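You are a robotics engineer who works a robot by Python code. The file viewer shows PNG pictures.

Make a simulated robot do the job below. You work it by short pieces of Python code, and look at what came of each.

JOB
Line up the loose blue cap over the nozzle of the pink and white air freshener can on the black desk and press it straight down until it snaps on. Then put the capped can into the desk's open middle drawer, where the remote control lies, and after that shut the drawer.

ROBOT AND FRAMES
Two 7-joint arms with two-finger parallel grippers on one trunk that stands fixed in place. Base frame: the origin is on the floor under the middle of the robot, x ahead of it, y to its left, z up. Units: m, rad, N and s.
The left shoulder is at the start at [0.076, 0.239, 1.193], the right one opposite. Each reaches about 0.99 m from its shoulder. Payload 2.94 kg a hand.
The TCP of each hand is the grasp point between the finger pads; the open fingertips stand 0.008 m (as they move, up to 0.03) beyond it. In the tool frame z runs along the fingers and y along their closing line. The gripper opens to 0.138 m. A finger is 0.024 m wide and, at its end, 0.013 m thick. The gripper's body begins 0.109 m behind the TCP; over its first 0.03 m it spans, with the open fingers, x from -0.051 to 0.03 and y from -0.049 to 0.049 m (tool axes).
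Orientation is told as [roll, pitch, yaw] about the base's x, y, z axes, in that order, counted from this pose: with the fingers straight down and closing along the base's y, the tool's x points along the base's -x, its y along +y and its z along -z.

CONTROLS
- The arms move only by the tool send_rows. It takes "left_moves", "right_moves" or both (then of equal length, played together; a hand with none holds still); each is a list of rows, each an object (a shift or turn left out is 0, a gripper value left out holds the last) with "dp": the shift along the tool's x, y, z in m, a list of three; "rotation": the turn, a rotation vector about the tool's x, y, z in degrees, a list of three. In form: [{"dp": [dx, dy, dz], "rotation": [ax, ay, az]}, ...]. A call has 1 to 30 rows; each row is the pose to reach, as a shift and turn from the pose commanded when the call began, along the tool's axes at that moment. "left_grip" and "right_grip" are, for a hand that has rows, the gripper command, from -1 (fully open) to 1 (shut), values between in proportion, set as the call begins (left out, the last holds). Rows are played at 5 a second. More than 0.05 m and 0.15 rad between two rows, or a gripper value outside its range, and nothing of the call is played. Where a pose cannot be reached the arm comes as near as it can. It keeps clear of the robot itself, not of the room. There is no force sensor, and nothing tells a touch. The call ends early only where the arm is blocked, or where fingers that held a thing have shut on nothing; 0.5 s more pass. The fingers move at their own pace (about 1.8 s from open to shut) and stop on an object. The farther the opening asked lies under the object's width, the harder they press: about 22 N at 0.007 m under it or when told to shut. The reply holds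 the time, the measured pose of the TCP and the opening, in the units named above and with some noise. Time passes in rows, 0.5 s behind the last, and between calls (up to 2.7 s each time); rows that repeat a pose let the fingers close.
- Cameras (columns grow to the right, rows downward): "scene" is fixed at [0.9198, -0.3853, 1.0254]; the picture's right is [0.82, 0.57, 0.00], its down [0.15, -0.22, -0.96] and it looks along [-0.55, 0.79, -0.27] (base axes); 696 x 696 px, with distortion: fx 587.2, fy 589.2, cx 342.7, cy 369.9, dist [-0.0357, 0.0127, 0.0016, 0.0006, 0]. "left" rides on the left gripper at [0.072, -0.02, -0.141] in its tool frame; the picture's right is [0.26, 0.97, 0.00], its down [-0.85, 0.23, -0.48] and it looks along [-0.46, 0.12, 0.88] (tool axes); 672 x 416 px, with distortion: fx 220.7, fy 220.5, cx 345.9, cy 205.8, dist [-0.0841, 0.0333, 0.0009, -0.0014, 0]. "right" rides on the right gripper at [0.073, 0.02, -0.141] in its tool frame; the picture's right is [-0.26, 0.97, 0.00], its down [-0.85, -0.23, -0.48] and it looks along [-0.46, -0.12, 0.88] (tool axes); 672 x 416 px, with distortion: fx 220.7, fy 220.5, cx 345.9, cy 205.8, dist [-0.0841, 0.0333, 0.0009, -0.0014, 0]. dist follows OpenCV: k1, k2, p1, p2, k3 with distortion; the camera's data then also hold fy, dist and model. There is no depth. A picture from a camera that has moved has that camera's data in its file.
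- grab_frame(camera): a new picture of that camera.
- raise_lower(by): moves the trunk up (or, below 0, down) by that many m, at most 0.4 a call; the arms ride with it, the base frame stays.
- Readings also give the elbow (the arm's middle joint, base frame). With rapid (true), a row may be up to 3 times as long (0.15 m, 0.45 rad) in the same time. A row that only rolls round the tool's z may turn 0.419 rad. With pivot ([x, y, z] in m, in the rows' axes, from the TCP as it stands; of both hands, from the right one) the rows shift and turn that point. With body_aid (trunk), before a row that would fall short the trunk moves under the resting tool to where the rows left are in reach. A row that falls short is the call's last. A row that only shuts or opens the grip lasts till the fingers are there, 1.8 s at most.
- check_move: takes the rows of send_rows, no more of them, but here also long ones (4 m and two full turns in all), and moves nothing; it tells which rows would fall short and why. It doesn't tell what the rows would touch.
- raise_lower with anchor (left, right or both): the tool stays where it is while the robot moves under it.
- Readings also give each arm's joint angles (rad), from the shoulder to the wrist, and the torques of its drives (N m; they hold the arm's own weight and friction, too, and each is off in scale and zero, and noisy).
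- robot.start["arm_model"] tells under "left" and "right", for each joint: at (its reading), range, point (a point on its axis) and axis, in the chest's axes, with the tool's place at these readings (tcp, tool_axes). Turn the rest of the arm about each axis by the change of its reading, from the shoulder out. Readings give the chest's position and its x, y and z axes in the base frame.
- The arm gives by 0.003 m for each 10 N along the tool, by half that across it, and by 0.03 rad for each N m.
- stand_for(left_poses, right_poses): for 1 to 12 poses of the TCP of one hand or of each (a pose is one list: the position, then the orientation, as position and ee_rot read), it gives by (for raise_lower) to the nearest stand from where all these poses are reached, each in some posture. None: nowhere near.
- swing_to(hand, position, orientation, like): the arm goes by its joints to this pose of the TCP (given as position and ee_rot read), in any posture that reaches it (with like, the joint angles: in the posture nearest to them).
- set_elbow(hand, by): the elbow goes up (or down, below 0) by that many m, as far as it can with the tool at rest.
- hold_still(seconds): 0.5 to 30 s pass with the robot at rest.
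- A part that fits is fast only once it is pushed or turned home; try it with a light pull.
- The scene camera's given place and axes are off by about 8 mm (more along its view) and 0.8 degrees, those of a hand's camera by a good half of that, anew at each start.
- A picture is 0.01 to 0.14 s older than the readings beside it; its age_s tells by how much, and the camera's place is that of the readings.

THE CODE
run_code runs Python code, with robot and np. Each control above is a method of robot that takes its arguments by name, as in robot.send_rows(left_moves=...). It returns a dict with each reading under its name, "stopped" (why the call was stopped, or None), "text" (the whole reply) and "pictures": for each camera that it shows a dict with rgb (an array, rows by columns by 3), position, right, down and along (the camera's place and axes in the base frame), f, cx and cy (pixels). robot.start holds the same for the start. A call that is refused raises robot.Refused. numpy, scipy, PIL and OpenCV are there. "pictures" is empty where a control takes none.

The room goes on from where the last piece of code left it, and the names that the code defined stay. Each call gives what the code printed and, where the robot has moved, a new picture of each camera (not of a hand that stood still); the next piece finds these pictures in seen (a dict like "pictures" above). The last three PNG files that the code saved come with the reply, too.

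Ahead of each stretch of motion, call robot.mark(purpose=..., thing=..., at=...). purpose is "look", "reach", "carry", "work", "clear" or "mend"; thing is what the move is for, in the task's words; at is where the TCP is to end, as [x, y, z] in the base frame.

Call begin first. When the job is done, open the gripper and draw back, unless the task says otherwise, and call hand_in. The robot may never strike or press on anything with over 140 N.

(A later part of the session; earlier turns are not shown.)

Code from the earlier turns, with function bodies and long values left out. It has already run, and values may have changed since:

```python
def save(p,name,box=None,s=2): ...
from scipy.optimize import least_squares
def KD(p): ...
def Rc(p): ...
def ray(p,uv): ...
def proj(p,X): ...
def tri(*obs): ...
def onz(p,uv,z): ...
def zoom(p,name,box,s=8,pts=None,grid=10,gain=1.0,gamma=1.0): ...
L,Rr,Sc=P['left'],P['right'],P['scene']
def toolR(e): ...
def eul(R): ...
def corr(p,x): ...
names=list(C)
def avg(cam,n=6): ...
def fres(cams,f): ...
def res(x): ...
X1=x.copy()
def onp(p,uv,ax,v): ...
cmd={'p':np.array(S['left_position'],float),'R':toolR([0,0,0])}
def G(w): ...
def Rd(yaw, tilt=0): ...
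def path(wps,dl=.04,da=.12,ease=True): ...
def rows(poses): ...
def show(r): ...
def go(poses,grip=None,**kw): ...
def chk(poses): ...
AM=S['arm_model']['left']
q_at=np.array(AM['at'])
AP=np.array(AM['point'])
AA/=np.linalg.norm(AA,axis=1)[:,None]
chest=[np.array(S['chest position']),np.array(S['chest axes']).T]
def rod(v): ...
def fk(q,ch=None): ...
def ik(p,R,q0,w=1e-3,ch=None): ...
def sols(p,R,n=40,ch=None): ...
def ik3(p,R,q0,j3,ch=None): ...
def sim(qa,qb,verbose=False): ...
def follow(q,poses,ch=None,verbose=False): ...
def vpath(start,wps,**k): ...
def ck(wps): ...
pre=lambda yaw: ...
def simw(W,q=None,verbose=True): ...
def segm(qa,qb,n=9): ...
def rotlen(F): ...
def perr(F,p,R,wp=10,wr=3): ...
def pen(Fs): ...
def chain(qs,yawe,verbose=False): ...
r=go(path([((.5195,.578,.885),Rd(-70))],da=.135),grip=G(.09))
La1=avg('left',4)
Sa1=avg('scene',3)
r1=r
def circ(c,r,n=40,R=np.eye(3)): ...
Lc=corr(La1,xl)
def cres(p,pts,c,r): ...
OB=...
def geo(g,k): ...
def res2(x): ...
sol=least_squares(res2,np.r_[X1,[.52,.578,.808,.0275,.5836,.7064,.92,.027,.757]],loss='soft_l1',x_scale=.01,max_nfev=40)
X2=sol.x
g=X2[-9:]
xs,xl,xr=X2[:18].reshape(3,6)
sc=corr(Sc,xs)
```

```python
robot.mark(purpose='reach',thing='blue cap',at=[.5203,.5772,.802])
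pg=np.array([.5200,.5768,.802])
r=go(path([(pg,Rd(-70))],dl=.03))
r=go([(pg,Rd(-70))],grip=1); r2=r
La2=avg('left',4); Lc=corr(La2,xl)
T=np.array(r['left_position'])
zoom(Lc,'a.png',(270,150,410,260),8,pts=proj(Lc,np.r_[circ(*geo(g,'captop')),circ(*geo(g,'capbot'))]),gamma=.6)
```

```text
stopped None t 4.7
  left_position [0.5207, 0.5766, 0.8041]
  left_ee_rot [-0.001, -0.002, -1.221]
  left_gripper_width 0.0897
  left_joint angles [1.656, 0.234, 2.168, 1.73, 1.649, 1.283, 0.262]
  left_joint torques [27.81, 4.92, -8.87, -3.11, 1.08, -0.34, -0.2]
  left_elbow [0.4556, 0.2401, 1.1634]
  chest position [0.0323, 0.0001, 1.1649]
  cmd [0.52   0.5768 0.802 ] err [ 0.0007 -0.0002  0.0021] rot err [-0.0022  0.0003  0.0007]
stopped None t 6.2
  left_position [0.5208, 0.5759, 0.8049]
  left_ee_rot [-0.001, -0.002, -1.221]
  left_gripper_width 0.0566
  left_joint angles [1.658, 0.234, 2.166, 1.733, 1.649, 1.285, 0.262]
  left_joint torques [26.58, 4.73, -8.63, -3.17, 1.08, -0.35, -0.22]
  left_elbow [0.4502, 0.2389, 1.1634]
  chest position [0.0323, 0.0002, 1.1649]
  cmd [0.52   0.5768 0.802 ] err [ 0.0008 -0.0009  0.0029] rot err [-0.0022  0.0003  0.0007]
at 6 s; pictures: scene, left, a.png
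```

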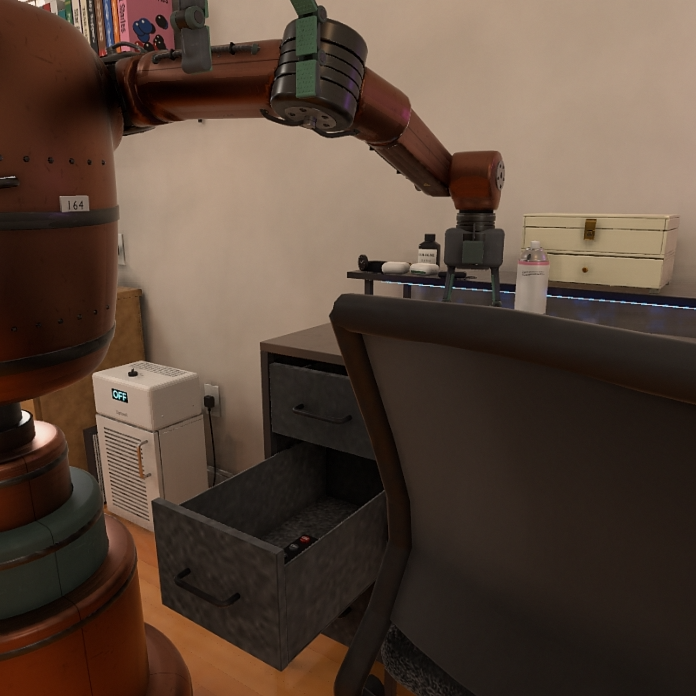

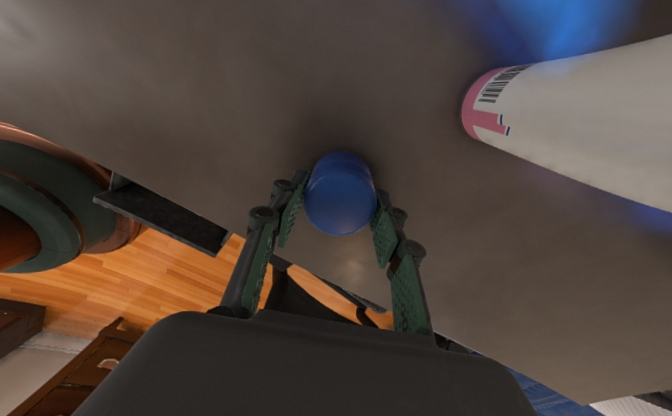

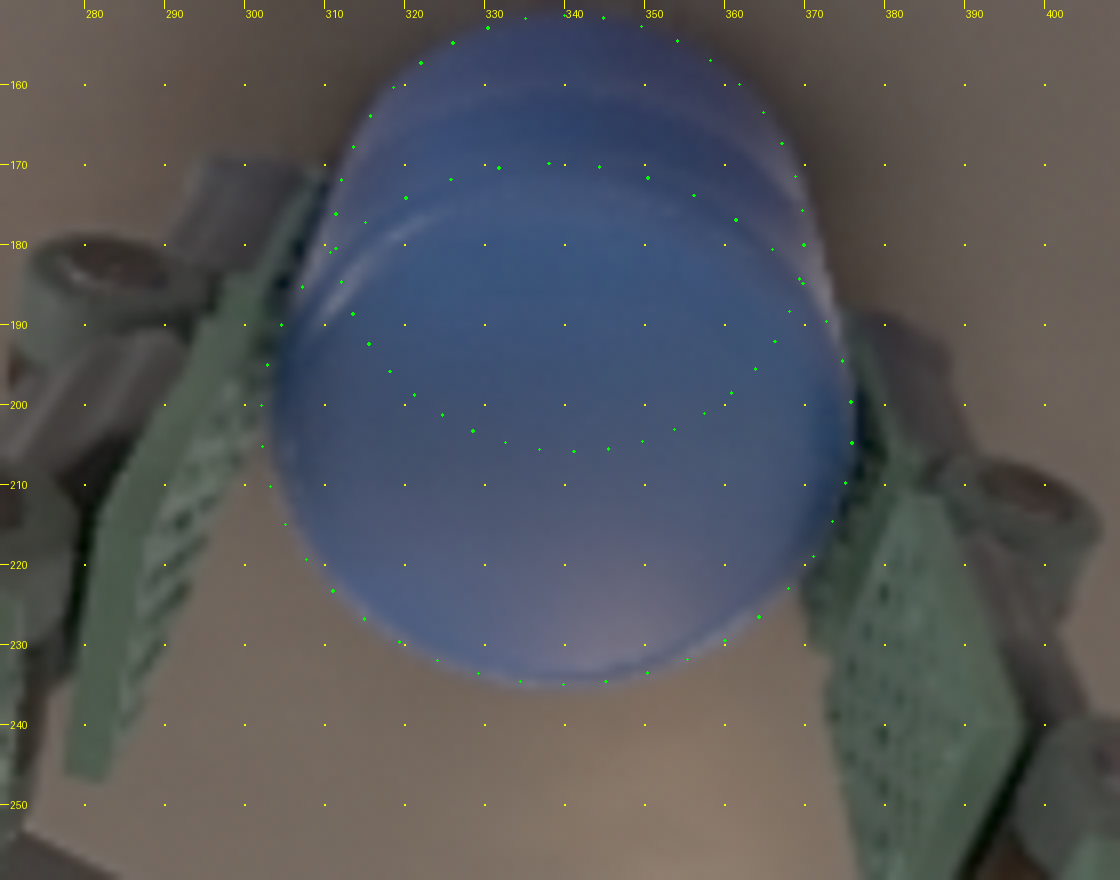

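```python
robot.mark(purpose='carry',thing='blue cap',at=[.5839,.7053,1.014])
pl=path([((.5225,.582,.95),Rd(-88)),((.545,.625,1.02),Rd(-103)),((.5836,.7053,1.014),Rd(-115))])
chk(pl)
r=go(pl); r3=r
La3=avg('left',4); Sa3=avg('scene',4); Lc=corr(La3,xl); sc=corr(Sa3,xs)
zoom(Lc,'a.png',(280,120,400,245),8,pts=proj(Lc,np.r_[circ(*geo(g,'rim')),circ(*geo(g,'canbot'))]),gamma=.6)
zoom(sc,'b.png',(490,170,590,290),9,gamma=.7)
```

```text
every row is in reach
stopped None t 8.8
  left_position [0.5827, 0.7049, 1.014]
  left_ee_rot [-0.002, -0.001, -2.01]
  left_gripper_width 0.0566
  left_joint angles [1.778, 0.693, 1.923, 1.047, 1.33, 1.578, -0.227]
  left_joint torques [28.09, 2.42, -6.79, -5.4, 1.21, -0.44, -0.15]
  left_elbow [0.4163, 0.3861, 1.2632]
  chest position [0.0353, -0.0001, 1.1645]
  cmd [0.5836 0.7053 1.014 ] err [-0.0009 -0.0004  0.    ] rot err [-0.0001  0.0022 -0.0029]
at 9 s; pictures: scene, left, a.png, b.png
```

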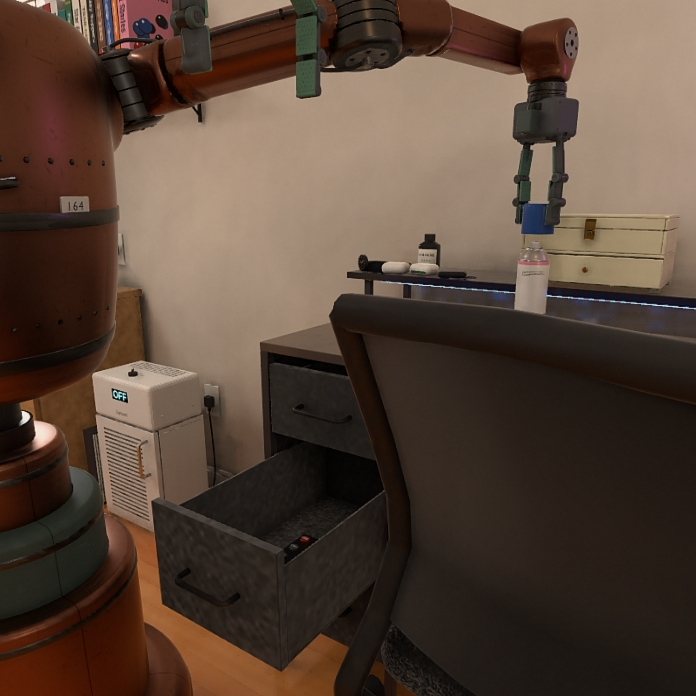

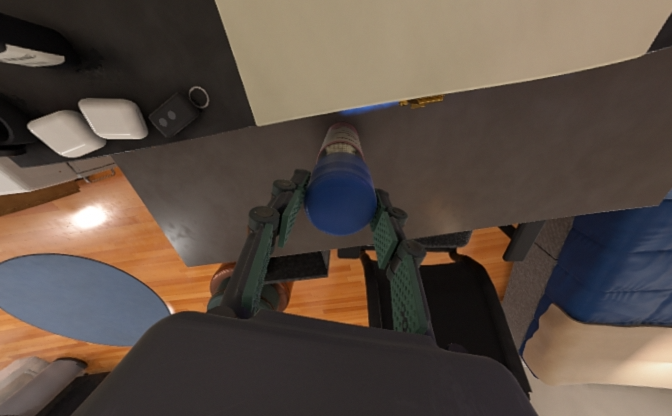

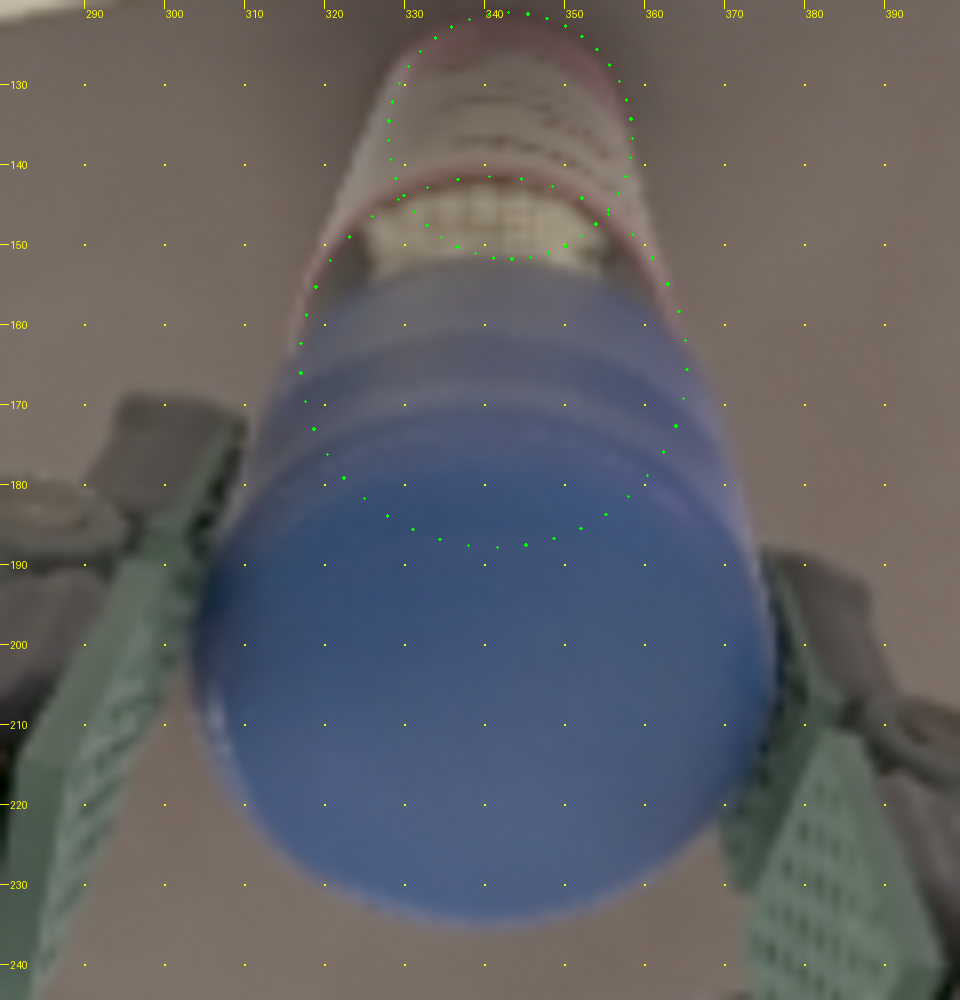

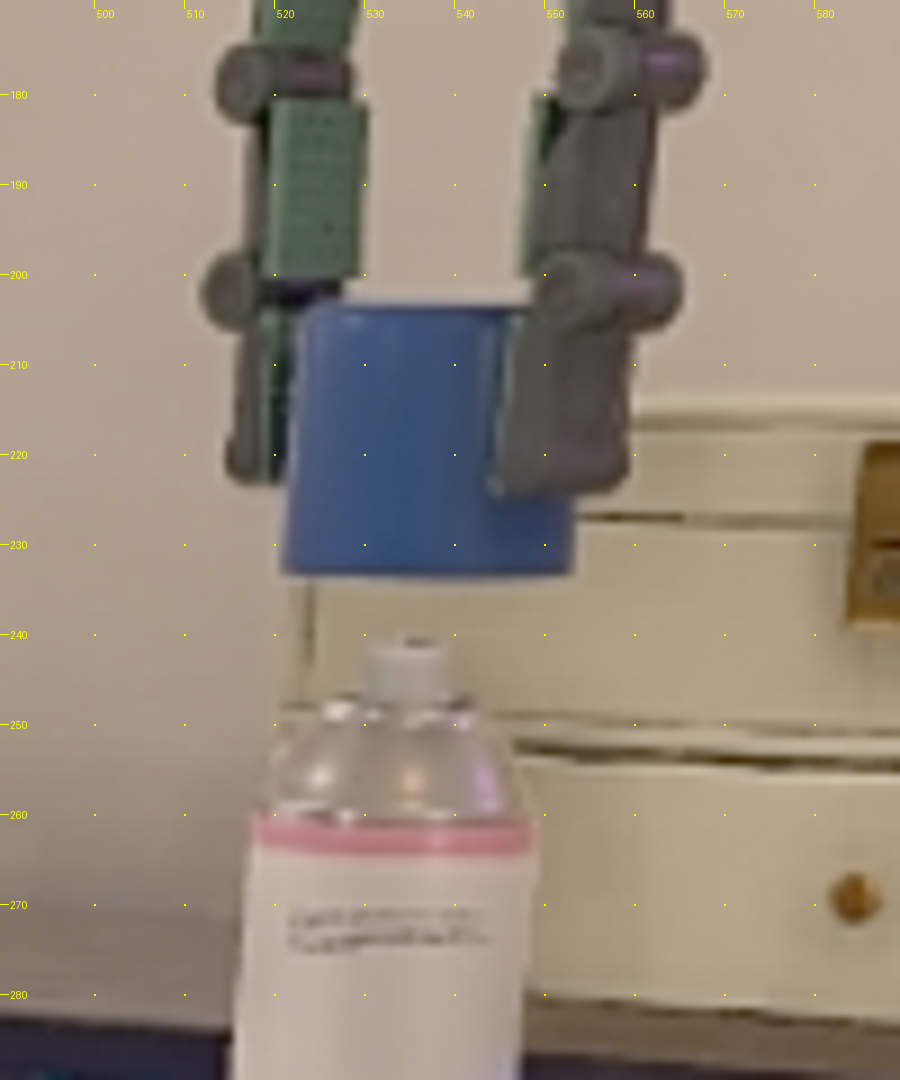

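```python
def fitc(ptsL,pL,sext,sv,pS,x0):
    def f(x):
        cp=proj(pS,circ(x[:3],x[3],360))
        return np.r_[cres(pL,ptsL,x[:3],x[3]),2*(cp[:,0].min()-sext[0]),2*(cp[:,0].max()-sext[1]),2*(cp[:,1].max()-sv)]
    s=least_squares(f,x0,x_scale=.01);return s.x,np.round(s.fun,1)
capb=fitc([(317,162),(321.5,157),(330,152.8),(340,151.3),(349,152.4),(357,155.7),(364,162)],Lc,(520.7,553.4),233.6,sc,[.583,.705,.967,.028])
rim=fitc([(319,156),(324,148.5),(331,144),(340,142),(348,143.2),(355,147),(361,154)],Lc,(517.5,549),260.7,sc,[.583,.705,.921,.027])
print(capb,rim,sep='\n'); print(rim[0]-capb[0])
s=least_squares(lambda x:cres(Lc,[(303.3,202),(310,221.5),(322,231.5),(340,235.3),(358,231),(369,222),(376.5,203)],(x[0],x[1],1.016),x[2]),[.583,.705,.027],x_scale=.01);print('cap top',s.x,s.fun)
s=least_squares(lambda x:cres(Lc,[(329,128.5),(334,123.5),(343,121.3),(351,123.5),(356.5,129.5)],(x[0],x[1],g[8]),.0273),[.583,.705],x_scale=.01);print('can bottom',s.x,s.fun)
```

```text
(array([0.5854, 0.7066, 0.9687, 0.0278]), array([ 0.4,  0.7,  0.1, -0.4, -0.5, -0.4, -0.8, -0.5, -1.3, -0.4]))
(array([0.5835, 0.7049, 0.9216, 0.0272]), array([-0.1,  0.1,  0.1,  0.1,  0. , -0.3, -0.7, -0. , -0.7, -0.1]))
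[-0.0019 -0.0018 -0.0471 -0.0006]
cap top [0.5849 0.7054 0.0274] [-0.195  -0.0137  0.4192  0.0331 -0.1429 -0.4179  0.3342]
can bottom [0.5826 0.7057] [ 0.315   0.0146 -0.3554  0.065   0.2928]
at 9 s; pictures: none, as the robot has not moved
```

```python
pc=cmd['p']+[-.0018,-.0014,0]
robot.mark(purpose='carry',thing='blue cap',at=[pc[0],pc[1],.975])
r=go([(np.array([pc[0],pc[1],z]),Rd(-115)) for z in(1.006,.994,.982,.975)]); r4=r
La4=avg('left',4); Sa4=avg('scene',4); Lc=corr(La4,xl); sc=corr(Sa4,xs)
zoom(Lc,'a.png',(280,120,400,245),8,gamma=.6)
zoom(sc,'b.png',(500,210,570,290),13,gamma=.7)
```

```text
stopped None t 10.0
  left_position [0.5815, 0.7062, 0.9746]
  left_ee_rot [-0.001, -0.001, -2.01]
  left_gripper_width 0.0566
  left_joint angles [1.73, 0.668, 1.967, 1.082, 1.363, 1.527, -0.243]
  left_joint torques [27.46, 3.9, -6.74, -5.61, 1.24, -0.45, -0.15]
  left_elbow [0.4207, 0.3816, 1.2387]
  chest position [0.0352, -0.0, 1.1645]
  cmd [0.5818 0.7039 0.975 ] err [-0.0003  0.0023 -0.0004] rot err [-0.0005  0.0013 -0.0029]
at 10 s; pictures: scene, left, a.png, b.png
```

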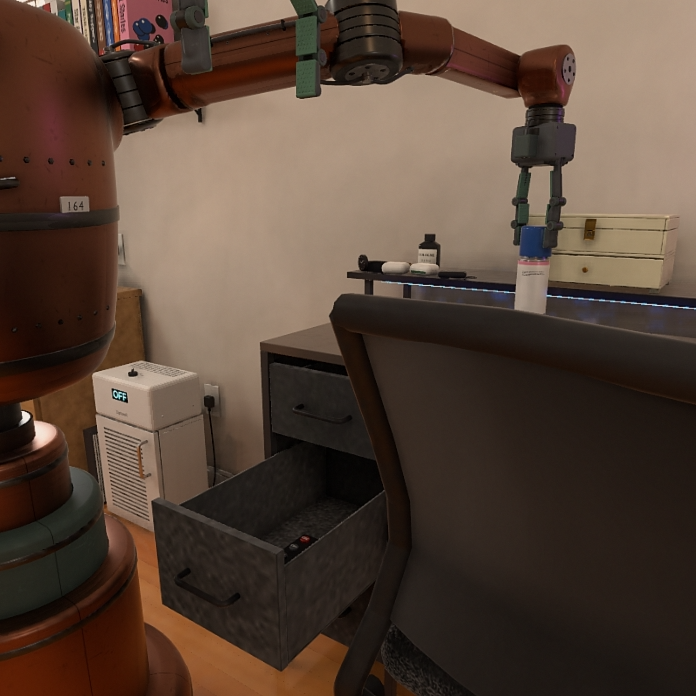

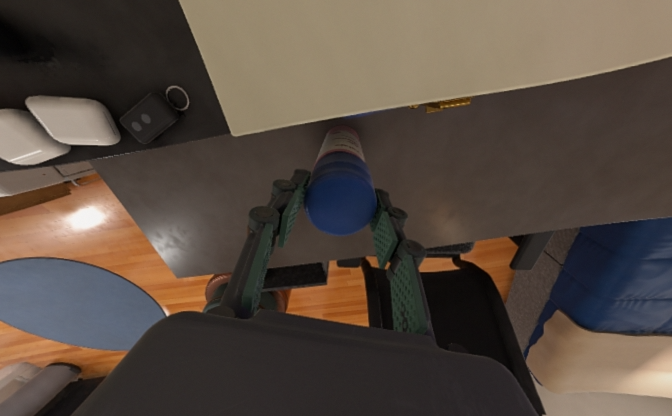

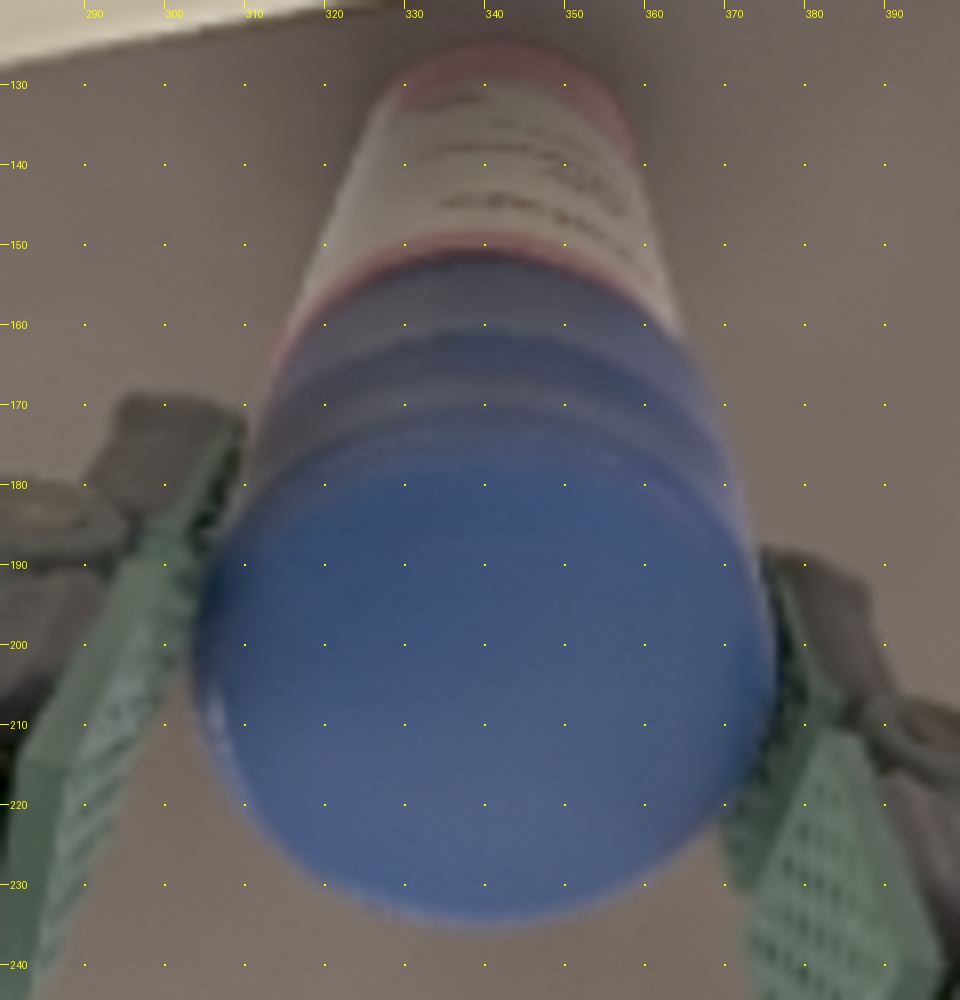

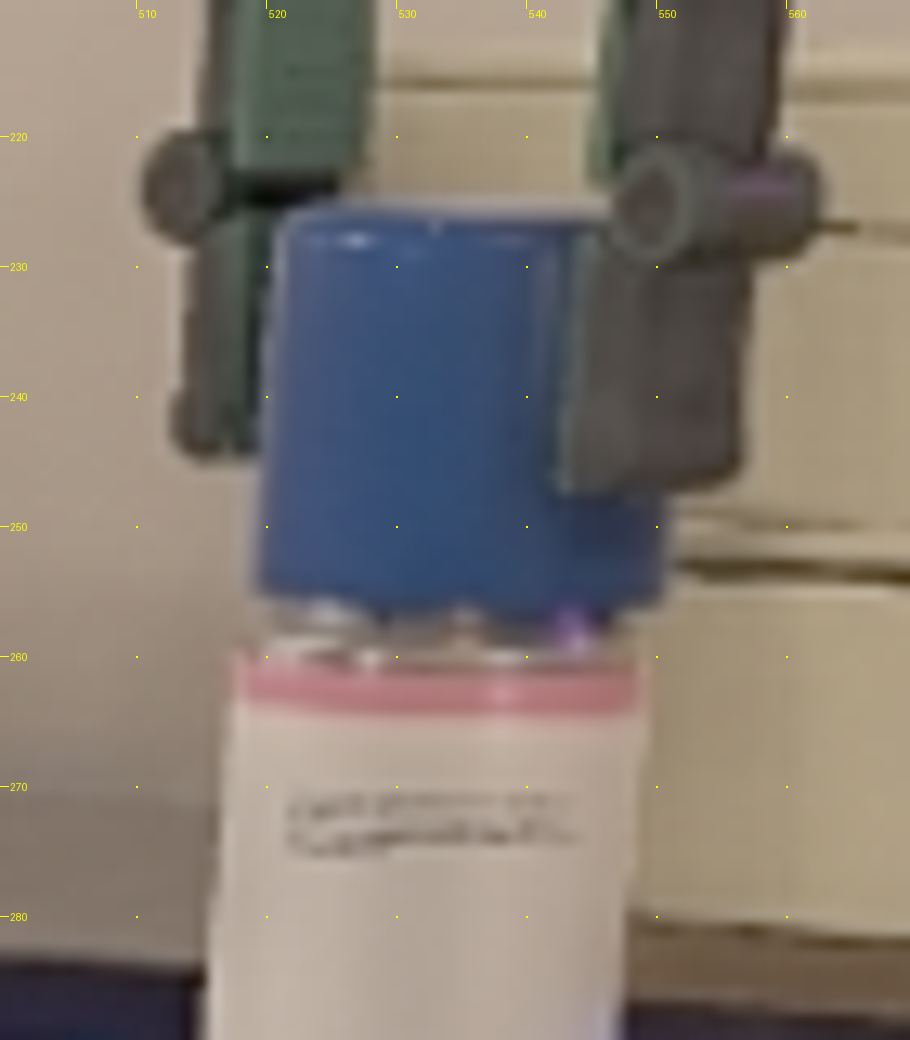

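```python
CB=[(314,166),(317,161.5),(321.5,157),(330,152.5),(340,150.8),(349,152.2),(357,156),(364,162),(368,168.5)]
capb=fitc(CB,Lc,(518.8,551),256.6,sc,[.583,.705,.929,.028])
band=fitc([(315,162),(319,157),(324,152.7),(331,149.4),(340,148.2),(348,149.5),(355,152.8),(361,157.8)],Lc,(517.2,548.8),264.6,sc,[.583,.705,.914,.027])
print(capb,band,sep='\n'); print(band[0]-capb[0])
a=Sa4['rgb']
for v in(251,253,262,267): print(v,np.round(a[v,515:523].mean(1)),np.round(a[v,515:523,2]-a[v,515:523,0]),np.round(a[v,546:554].mean(1)),np.round(a[v,546:554,2]-a[v,546:554,0]))
for r in(r1,r2,r3,r4): print(fk(np.array(r['left_joint angles']),[np.array(r['chest position']),np.array(r['chest axes']).T])[0],r['left_position'])
```

```text
(array([0.5844, 0.7071, 0.929 , 0.0275]), array([ 0.6,  0.4,  0.3,  0. , -0.2, -0.5, -0.8, -0.6, -0.5, -0.7, -1.8, -0.5]))
(array([0.5829, 0.7062, 0.9148, 0.0274]), array([ 0.6,  0.1,  0.1,  0. , -0.2, -0.3, -0.4, -0.4, -0.5, -0.8, -0.3]))
[-0.0014 -0.0009 -0.0142 -0.0001]
251 [117. 117. 117. 122. 100.  66.  59.  58.] [-36. -35. -32. -23.  -2.  23.  40.  47.] [32. 32. 34. 37. 42. 71. 95. 93.] [ 25.  24.  21.  16.   6. -10. -26. -34.]
253 [115. 115. 116. 118.  94.  62.  58.  57.] [-35. -34. -31. -21.   0.  23.  39.  46.] [39. 39. 40. 42. 50. 62. 46. 35.] [ 30.  29.  26.  20.   9.  -7. -20. -27.]
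262 [100. 101. 107. 132. 122. 124. 123. 124.] [-32. -35. -42. -52. -58. -60. -60. -60.] [100.  98.  98. 112. 105. 104. 105. 107.] [-55. -56. -56. -52. -47. -44. -44. -44.]
267 [ 94.  93. 128. 157. 155. 156. 156. 156.] [-30. -30. -32. -33. -34. -34. -34. -34.] [136. 133. 134. 125. 102. 104. 106. 109.] [-40. -40. -42. -42. -43. -43. -44. -45.]
[0.5195 0.5786 0.8854] [0.5205, 0.5794, 0.8849]
[0.5172 0.5759 0.805 ] [0.5208, 0.5759, 0.8049]
[0.5826 0.7048 1.0133] [0.5827, 0.7049, 1.014]
[0.5827 0.7039 0.9743] [0.5815, 0.7062, 0.9746]
at 10 s; pictures: none, as the robot has not moved
```

```python
pc=cmd['p']+[-.0012,-.0007,0]
robot.mark(purpose='work',thing='blue cap',at=[pc[0],pc[1],.955])
r=go([(np.array([pc[0],pc[1],z]),Rd(-115)) for z in(.971,.967,.963,.959,.955)]); r5=r
La5=avg('left',4); Sa5=avg('scene',4); Lc=corr(La5,xl); sc=corr(Sa5,xs)
zoom(Lc,'a.png',(280,120,400,245),8,gamma=.6)
zoom(sc,'b.png',(500,210,570,290),13,gamma=.7)
```

```text
stopped None t 11.4
  left_position [0.5804, 0.7052, 0.9639]
  left_ee_rot [-0.003, 0.007, -2.011]
  left_gripper_width 0.0566
  left_joint angles [1.719, 0.653, 1.977, 1.11, 1.377, 1.503, -0.258]
  left_joint torques [20.37, 0.7, -1.67, -4.47, 0.52, 0.21, -0.17]
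  left_elbow [0.4236, 0.3782, 1.2324]
  chest position [0.0337, -0.0004, 1.1637]
  cmd [0.5806 0.7032 0.955 ] err [-0.0002  0.002   0.0089] rot err [ 0.0076 -0.0003 -0.0039]
at 11 s; pictures: scene, left, a.png, b.png
```

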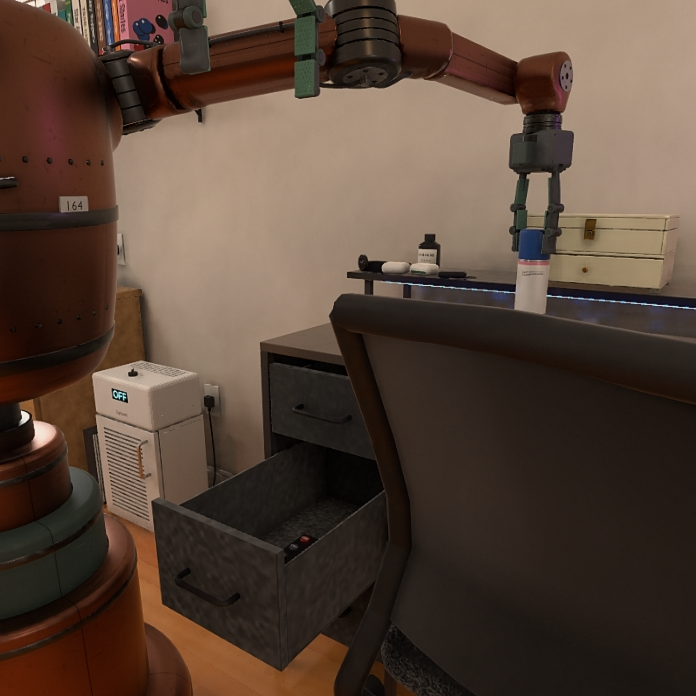

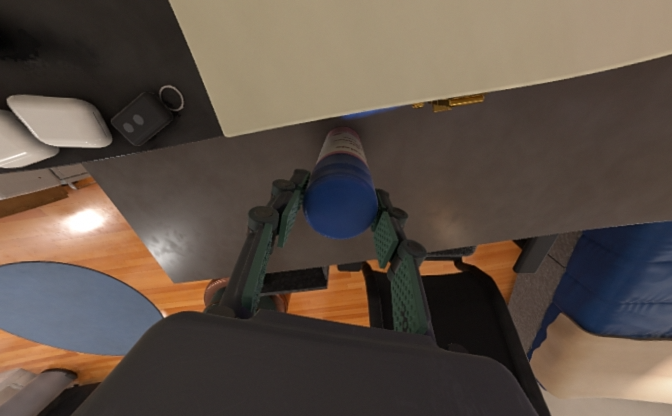

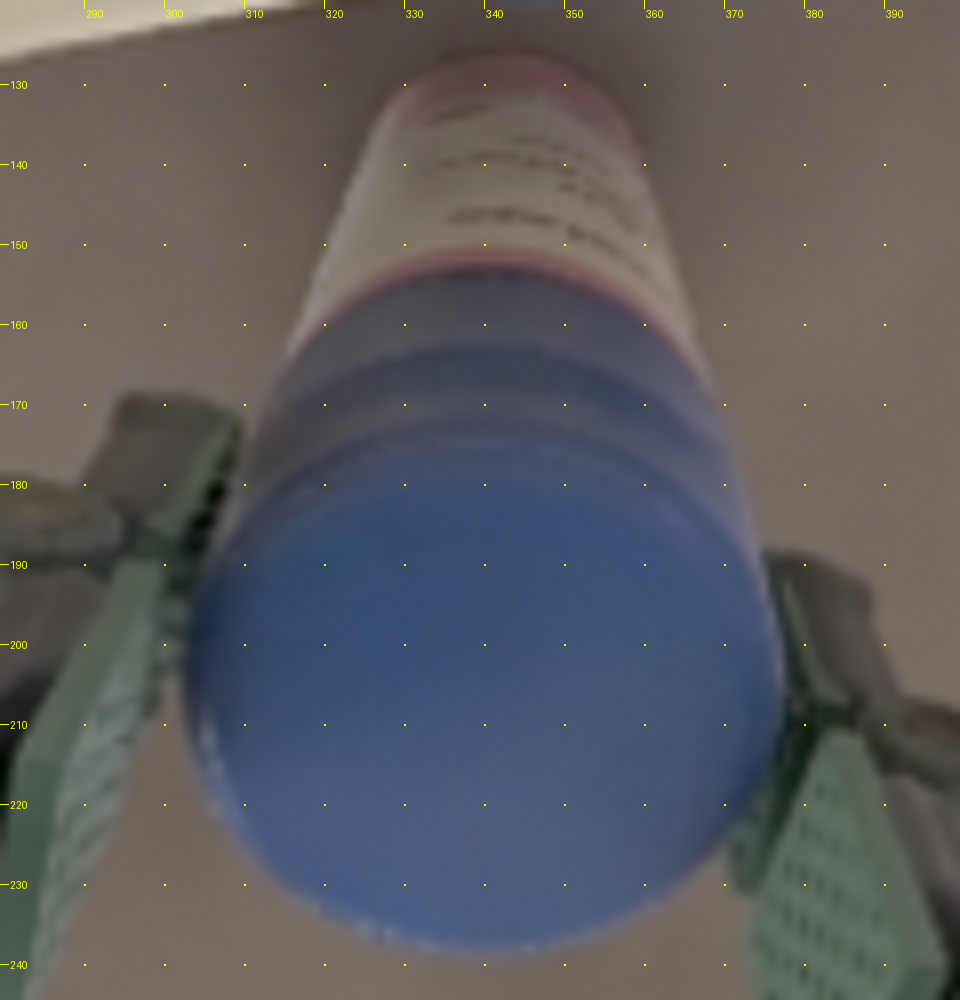

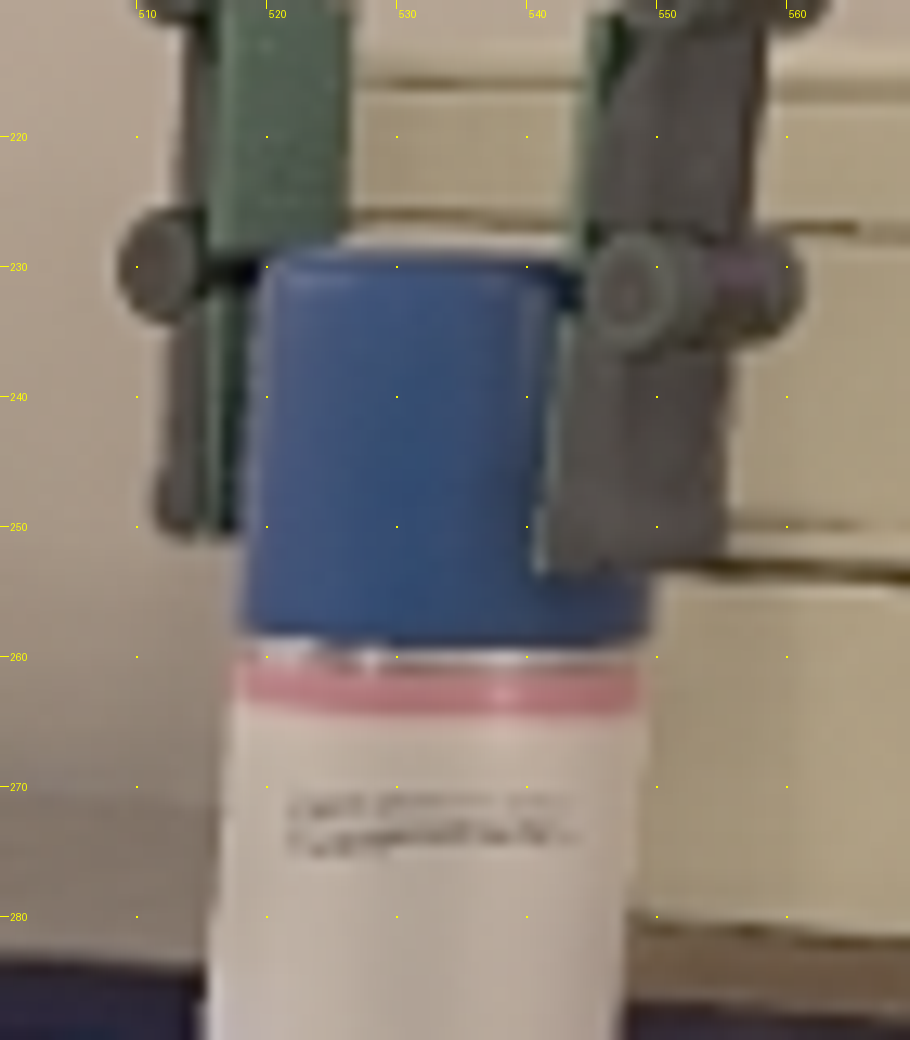

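```python
def chs(r): return [np.array(r['chest position']),np.array(r['chest axes']).T]
def force(ra,rb):
    q=np.array(rb['left_joint angles']);J=np.array([(fk(q+1e-5*np.eye(7)[i])[0]-fk(q)[0])/1e-5 for i in range(7)])
    dt=np.array(rb['left_joint torques'])-np.array(ra['left_joint torques'])
    F=np.linalg.lstsq(J,dt,rcond=None)[0];return F,dt-J@F
print(force(r4,r5))
robot.mark(purpose='work',thing='blue cap',at=[pc[0],pc[1],.974])
r=go([(np.array([pc[0],pc[1],z]),Rd(-115)) for z in(.962,.968,.974)]); r6=r
print(force(r4,r6))
La6=avg('left',4); Sa6=avg('scene',4); Lc=corr(La6,xl); sc=corr(Sa6,xs)
zoom(Lc,'a.png',(280,120,400,245),8,gamma=.6)
zoom(sc,'b.png',(500,210,570,290),13,gamma=.7)
```

```text
(array([ -0.1761,  -2.7124, -15.2356]), array([-0.0264, -0.1647, -0.1311,  0.2635,  0.2038, -0.0651, -0.0199]))
stopped None t 12.3
  left_position [0.581, 0.7028, 0.9748]
  left_ee_rot [-0.001, 0.001, -2.008]
  left_gripper_width 0.0566
  left_joint angles [1.733, 0.66, 1.965, 1.098, 1.365, 1.525, -0.25]
  left_joint torques [30.03, 3.31, -8.07, -5.44, 1.29, -0.28, -0.15]
  left_elbow [0.4198, 0.3819, 1.2408]
  chest position [0.0344, -0.0001, 1.1645]
  cmd [0.5806 0.7032 0.974 ] err [ 0.0004 -0.0004  0.0008] rot err [ 0.0013  0.0005 -0.0009]
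(array([-0.9839, -2.1911,  5.1687]), array([ 0.022 , -0.5319, -0.3195,  0.452 , -0.1355, -0.4293,  0.0001]))
at 12 s; pictures: scene, left, a.png, b.png
```

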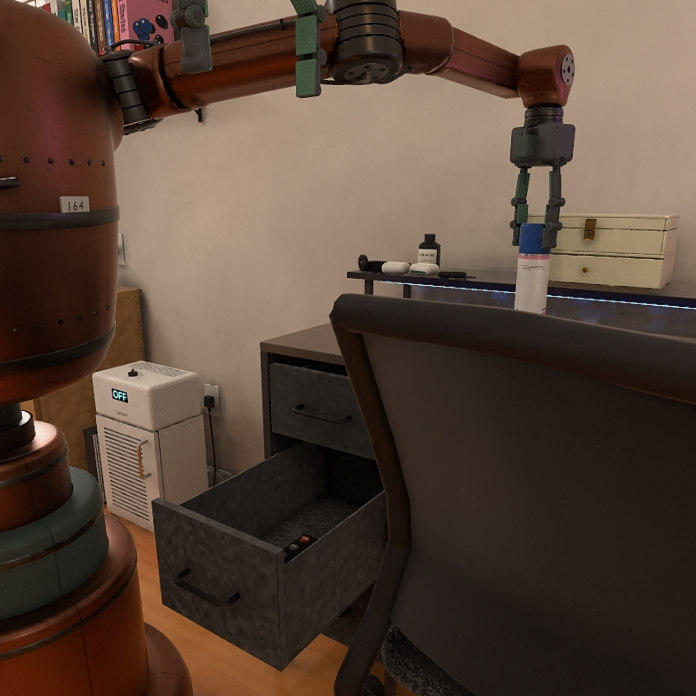

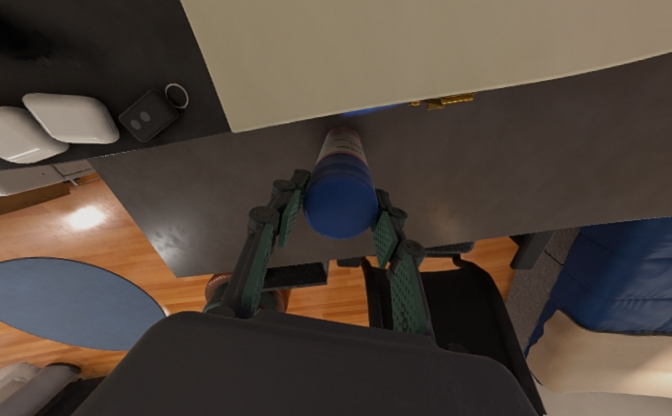

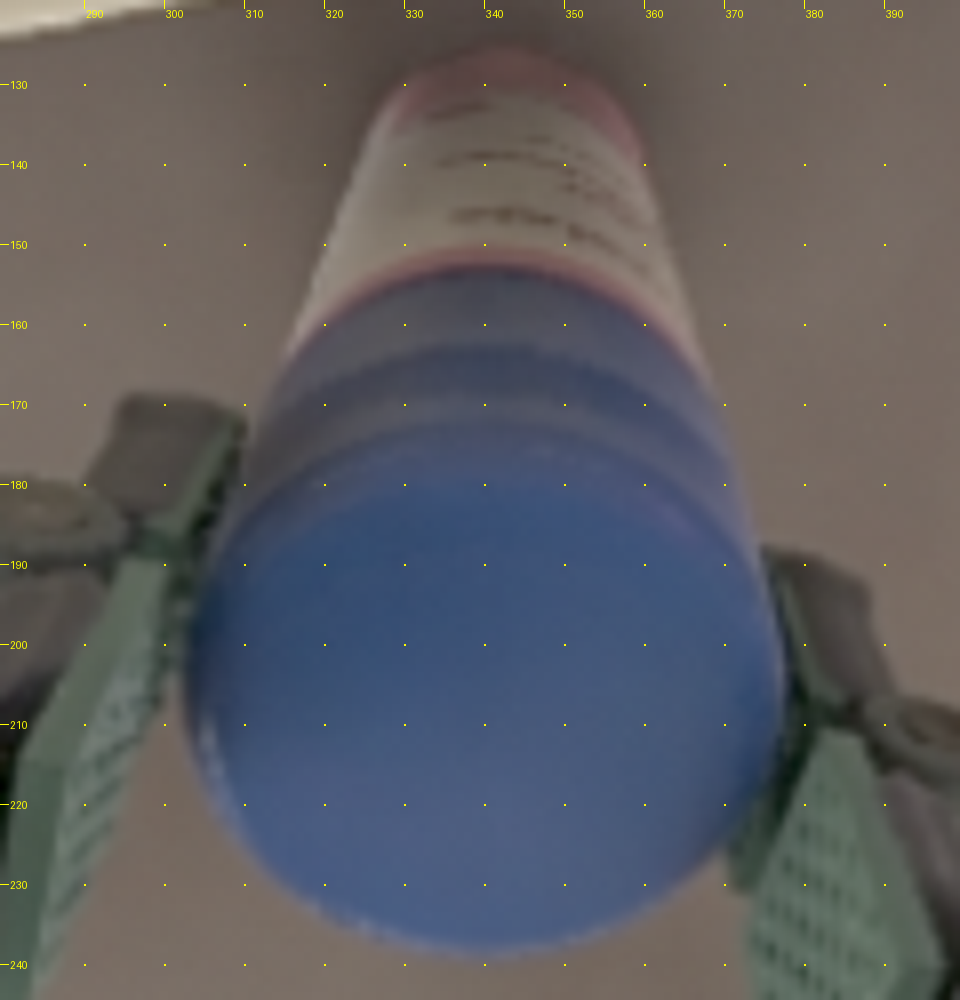

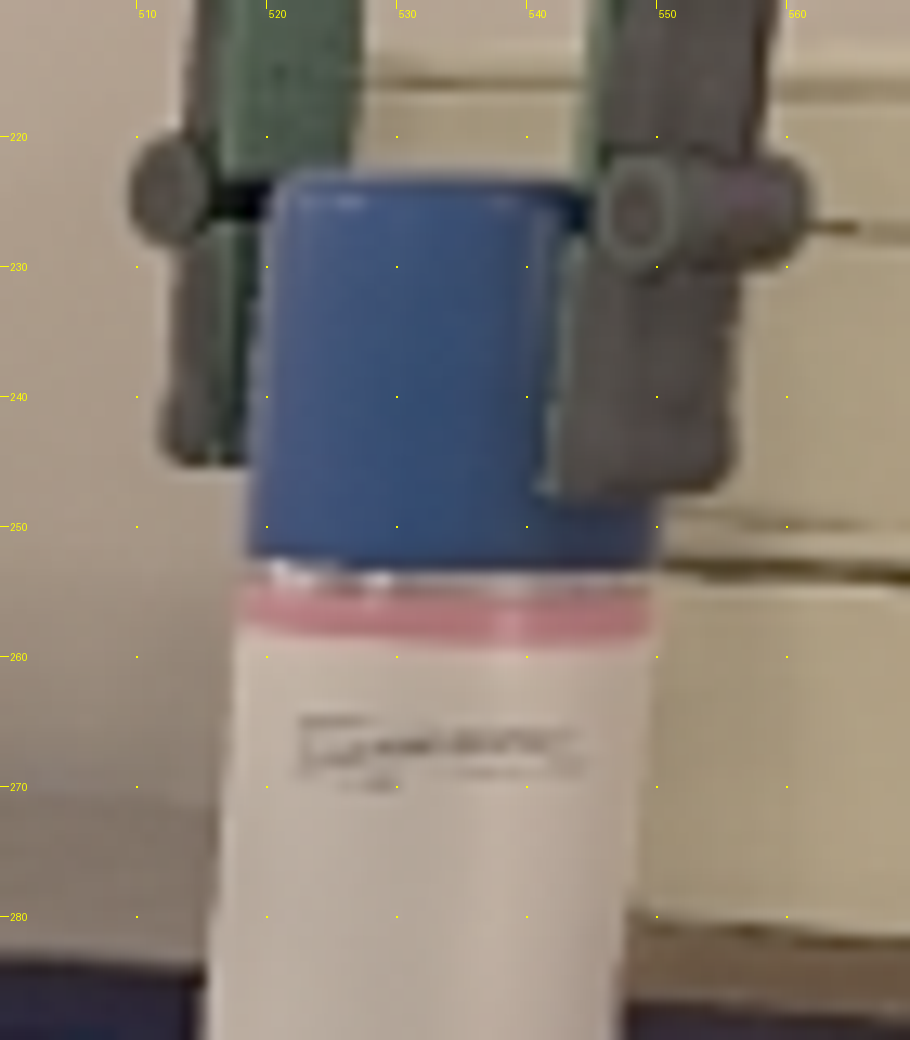

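```python
canp=np.array([.583,.7052])
def adir(yaw): return np.array([np.cos(np.radians(yaw+180)),np.sin(np.radians(yaw+180))])
def regr(yaw,tilt=90,z=.858,ymid=None):
    c=pc[:2]+[.002,.002]; ym=(yaw-115)/2 if ymid is None else ymid
    return [(np.r_[c-.008*adir(ym),.925],Rd(ym,tilt/2)),(np.r_[c-.012*adir(yaw),z],Rd(yaw,tilt))]
qn=np.array(r6['left_joint angles'])
for yaw in(-100,-108,-115,-120,-125):
  for tilt in(90,82):
    W=[((pc[0],pc[1],.963),Rd(-115))]+regr(yaw,tilt)
    ps=vpath(W[0],W[1:]); q,e=follow(qn,ps)
    print(yaw,tilt,np.round(q,2),round(e,3),ck([W[0]]+ps))
```

```text
-100 90 [ 1.17 -0.2   1.96  1.56  2.43 -0.31 -0.24] 0.0 every row is in reach
-100 82 [ 1.25 -0.2   1.99  1.65  2.35 -0.12 -0.22] 0.0 every row is in reach
-108 90 [ 0.87 -0.23  1.6   1.6   2.84 -0.1  -0.42] 0.0 every row is in reach
-108 82 [ 0.98 -0.25  1.69  1.68  2.8   0.07 -0.47] 0.0 every row is in reach
-115 90 [ 0.67 -0.21  1.36  1.67  2.86  0.06 -0.28] 0.0 every row is in reach
-115 82 [ 0.75 -0.22  1.43  1.74  2.86  0.25 -0.36] 0.0 every row is in reach
-120 90 [ 0.51 -0.15  1.19  1.71  2.86  0.17 -0.13] 0.0 every row is in reach
-120 82 [ 0.56 -0.15  1.21  1.78  2.86  0.38 -0.18] 0.0 every row is in reach
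-125 90 [ 0.35 -0.04  1.    1.74  2.84  0.27  0.08] 0.0 every row is in reach
-125 82 [ 0.35 -0.01  0.96  1.81  2.86  0.51  0.07] 0.0 every row is in reach
at 12 s; pictures: scene
```

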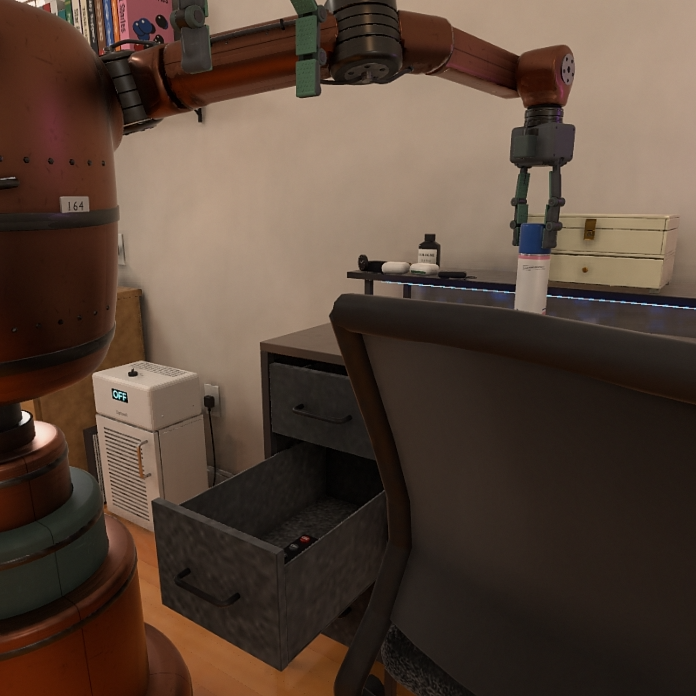

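```python
BOX={'desk':((.13,.455,0),(1.45,.97,.759)),'shelf':((.135,.76,.85),(1.45,.97,.866)),'box':((.52,.76,.86),(.79,.95,1.003)),
'chair':((.545,.07,.3),(1.1,.24,.94)),'armrest':((.53,.2,.3),(.64,.5,.70)),'tophandle':((.228,.42,.632),(.357,.46,.656)),
'front':((.155,.156,.35),(.432,.174,.554)),'sideL':((.158,.17,.35),(.168,.46,.54)),'sideR':((.42,.17,.35),(.43,.46,.54)),'rhand':((.42,-.02,1.12),(.57,.17,1.45))}
BL=np.array([b[0] for b in BOX.values()]);BH=np.array([b[1] for b in BOX.values()]);BN=list(BOX)
foot0=AP[4]+AA[4]*((AP[5]-AP[4])@AA[4])
def spheres(q,can=True,hw=.028,ch=None):
    ch=ch or chest
    R=np.eye(3);t=np.zeros(3);pts=[]
    for i in range(7):
        pts.append(R@AP[i]+t)
        if i==4: foot=R@foot0+t
        Ri=rod(AA[i]*(q[i]-q_at[i])); t=R@(AP[i]-Ri@AP[i])+t;R=R@Ri
    p=R@np.array(AM['tcp'])+t; T=R@np.array(AM['tool_axes']).T
    s=[('elbow',pts[3],.075),('upper',(pts[2]+pts[3])/2,.055)]+[('fore',pts[4]+(foot-pts[4])*a,.05-.008*a) for a in(0,.33,.66,1)]+[('wrist',pts[5],.055)]
    s+=[('hand',p+T@v,r) for v,r in(((0,0,-.2),.04),((-.01,0,-.14),.066),((.072,-.02,-.145),.025),((0,hw+.012,-.04),.02),((0,-hw-.012,-.04),.02),((0,hw+.006,.015),.017),((0,-hw-.006,.015),.017))]
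    if can: s+=[('can',p+T@np.array([a,0,.012]),.032) for a in(-.078,0,.095)]
    return [a[0] for a in s],np.array([a[1] for a in s])@ch[1].T+ch[0],np.array([a[2] for a in s]),ch[0]+ch[1]@p,ch[1]@T
def clear(q,can=True,hw=.028,ch=None):
    n,c,r,p,T=spheres(q,can,hw,ch)
    dd=np.maximum(BL[None]-c[:,None],c[:,None]-BH[None]); d=np.linalg.norm(np.maximum(dd,0),axis=2)+np.minimum(dd.max(2),0)-r[:,None]
    d=np.c_[d,np.hypot(c[:,0]-.02,c[:,1])-.165-r]
    return d,n,p,T
def worst(q,can=True,hw=.028,skip=(),ch=None):
    d,n,p,T=clear(q,can,hw,ch)
    for i,a in enumerate(n):
        if a in skip: d[i]=9
    i,j=np.unravel_index(d.argmin(),d.shape); return round(float(d[i,j]),3),n[i],(BN+['body'])[j]
for yaw in(-100,-112):
  p,R=regr(yaw,90,.865)[-1]
  for j3 in(1.0,1.3,1.6,1.9,2.2,2.5):
    for j5 in(-1,.5,2):
        q,e=ik3(p,R,np.array([1,-.2,j3,1.6,j5,0,2.2-j5]),j3)
        if e<1e-3: print(yaw,np.round(q,2),worst(q,False,skip=('hand',)),np.round(spheres(q)[1][5],3))
```

```text
-100 [ 0.67 -0.13  1.    1.64  1.49  0.6   1.06] (0.052, 'wrist', 'desk') [0.504 0.446 0.922]
-100 [ 0.67 -0.13  1.    1.64  1.49  0.6   1.06] (0.052, 'wrist', 'desk') [0.504 0.446 0.922]
-100 [ 0.88 -0.21  1.3   1.63  1.21  0.39  1.16] (0.052, 'wrist', 'desk') [0.51  0.445 0.925]
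-100 [ 0.88 -0.21  1.3   1.63  1.21  0.39  1.16] (0.052, 'wrist', 'desk') [0.51  0.445 0.925]
-100 [ 1.12 -0.21  1.6   1.55  0.54  0.29  1.65] (0.047, 'fore', 'chair') [0.541 0.439 0.93 ]
-100 [ 1.12 -0.21  1.6   1.55  0.54  0.29  1.65] (0.047, 'fore', 'chair') [0.541 0.439 0.93 ]
-100 [ 1.12 -0.21  1.6   1.55  0.54  0.29  1.65] (0.047, 'fore', 'chair') [0.541 0.439 0.93 ]
-100 [ 1.31 -0.13  1.9   1.38 -0.27  0.38  2.28] (0.022, 'fore', 'chair') [0.578 0.433 0.915]
-100 [ 1.31 -0.13  1.9   1.38 -0.27  0.38  2.28] (0.022, 'fore', 'chair') [0.578 0.433 0.915]
-100 [ 1.13 -0.21  1.9   1.55  2.6  -0.29 -0.39] (0.04, 'fore', 'desk') [0.476 0.451 0.84 ]
-100 [ 1.45 -0.02  2.2   1.28 -0.78  0.54  2.61] (-0.012, 'elbow', 'rhand') [0.592 0.431 0.898]
-100 [ 1.37 -0.12  2.2   1.63  1.91 -0.41  0.11] (0.026, 'elbow', 'rhand') [0.472 0.452 0.872]
-100 [ 1.37 -0.12  2.2   1.63  1.91 -0.41  0.11] (0.026, 'elbow', 'rhand') [0.472 0.452 0.872]
-100 [ 1.56  0.11  2.5   1.23 -1.16  0.72  2.78] (-0.037, 'elbow', 'rhand') [0.596 0.43  0.888]
-100 [ 1.55  0.04  2.5   1.63  1.6  -0.65  0.21] (-0.045, 'elbow', 'rhand') [0.473 0.451 0.878]
-100 [ 1.55  0.04  2.5   1.63  1.6  -0.65  0.21] (-0.045, 'elbow', 'rhand') [0.473 0.451 0.878]
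-112 [ 0.51 -0.12  1.    1.77  2.04  0.41  0.66] (0.044, 'upper', 'body') [0.434 0.475 0.905]
-112 [ 0.51 -0.12  1.    1.77  2.04  0.41  0.66] (0.044, 'upper', 'body') [0.434 0.475 0.905]
-112 [ 0.69 -0.21  1.3   1.75  2.26  0.17  0.29] (0.04, 'upper', 'body') [0.424 0.479 0.884]
-112 [ 0.69 -0.21  1.3   1.75  2.26  0.17  0.29] (0.04, 'upper', 'body') [0.424 0.479 0.884]
-112 [ 1.23 -0.17  1.9   1.43 -0.93  0.28  3.  ] (0.036, 'fore', 'chair') [0.543 0.431 0.874]
-112 [ 1.23 -0.2   1.9   1.77  1.02 -0.27  1.1 ] (0.051, 'wrist', 'desk') [0.454 0.467 0.923]
-112 [ 1.23 -0.2   1.9   1.77  1.02 -0.27  1.1 ] (0.051, 'wrist', 'desk') [0.454 0.467 0.923]
-112 [ 1.41 -0.1   2.2   1.77  1.12 -0.5   0.83] (0.007, 'elbow', 'rhand') [0.441 0.472 0.913]
-112 [ 1.41 -0.1   2.2   1.77  1.12 -0.5   0.83] (0.007, 'elbow', 'rhand') [0.441 0.472 0.913]
-112 [ 1.57  0.09  2.5   1.76  1.09 -0.77  0.64] (-0.048, 'elbow', 'rhand') [0.433 0.476 0.904]
-112 [ 1.57  0.09  2.5   1.76  1.09 -0.77  0.64] (-0.048, 'elbow', 'rhand') [0.433 0.476 0.904]
at 12 s; pictures: none, as the robot has not moved
```

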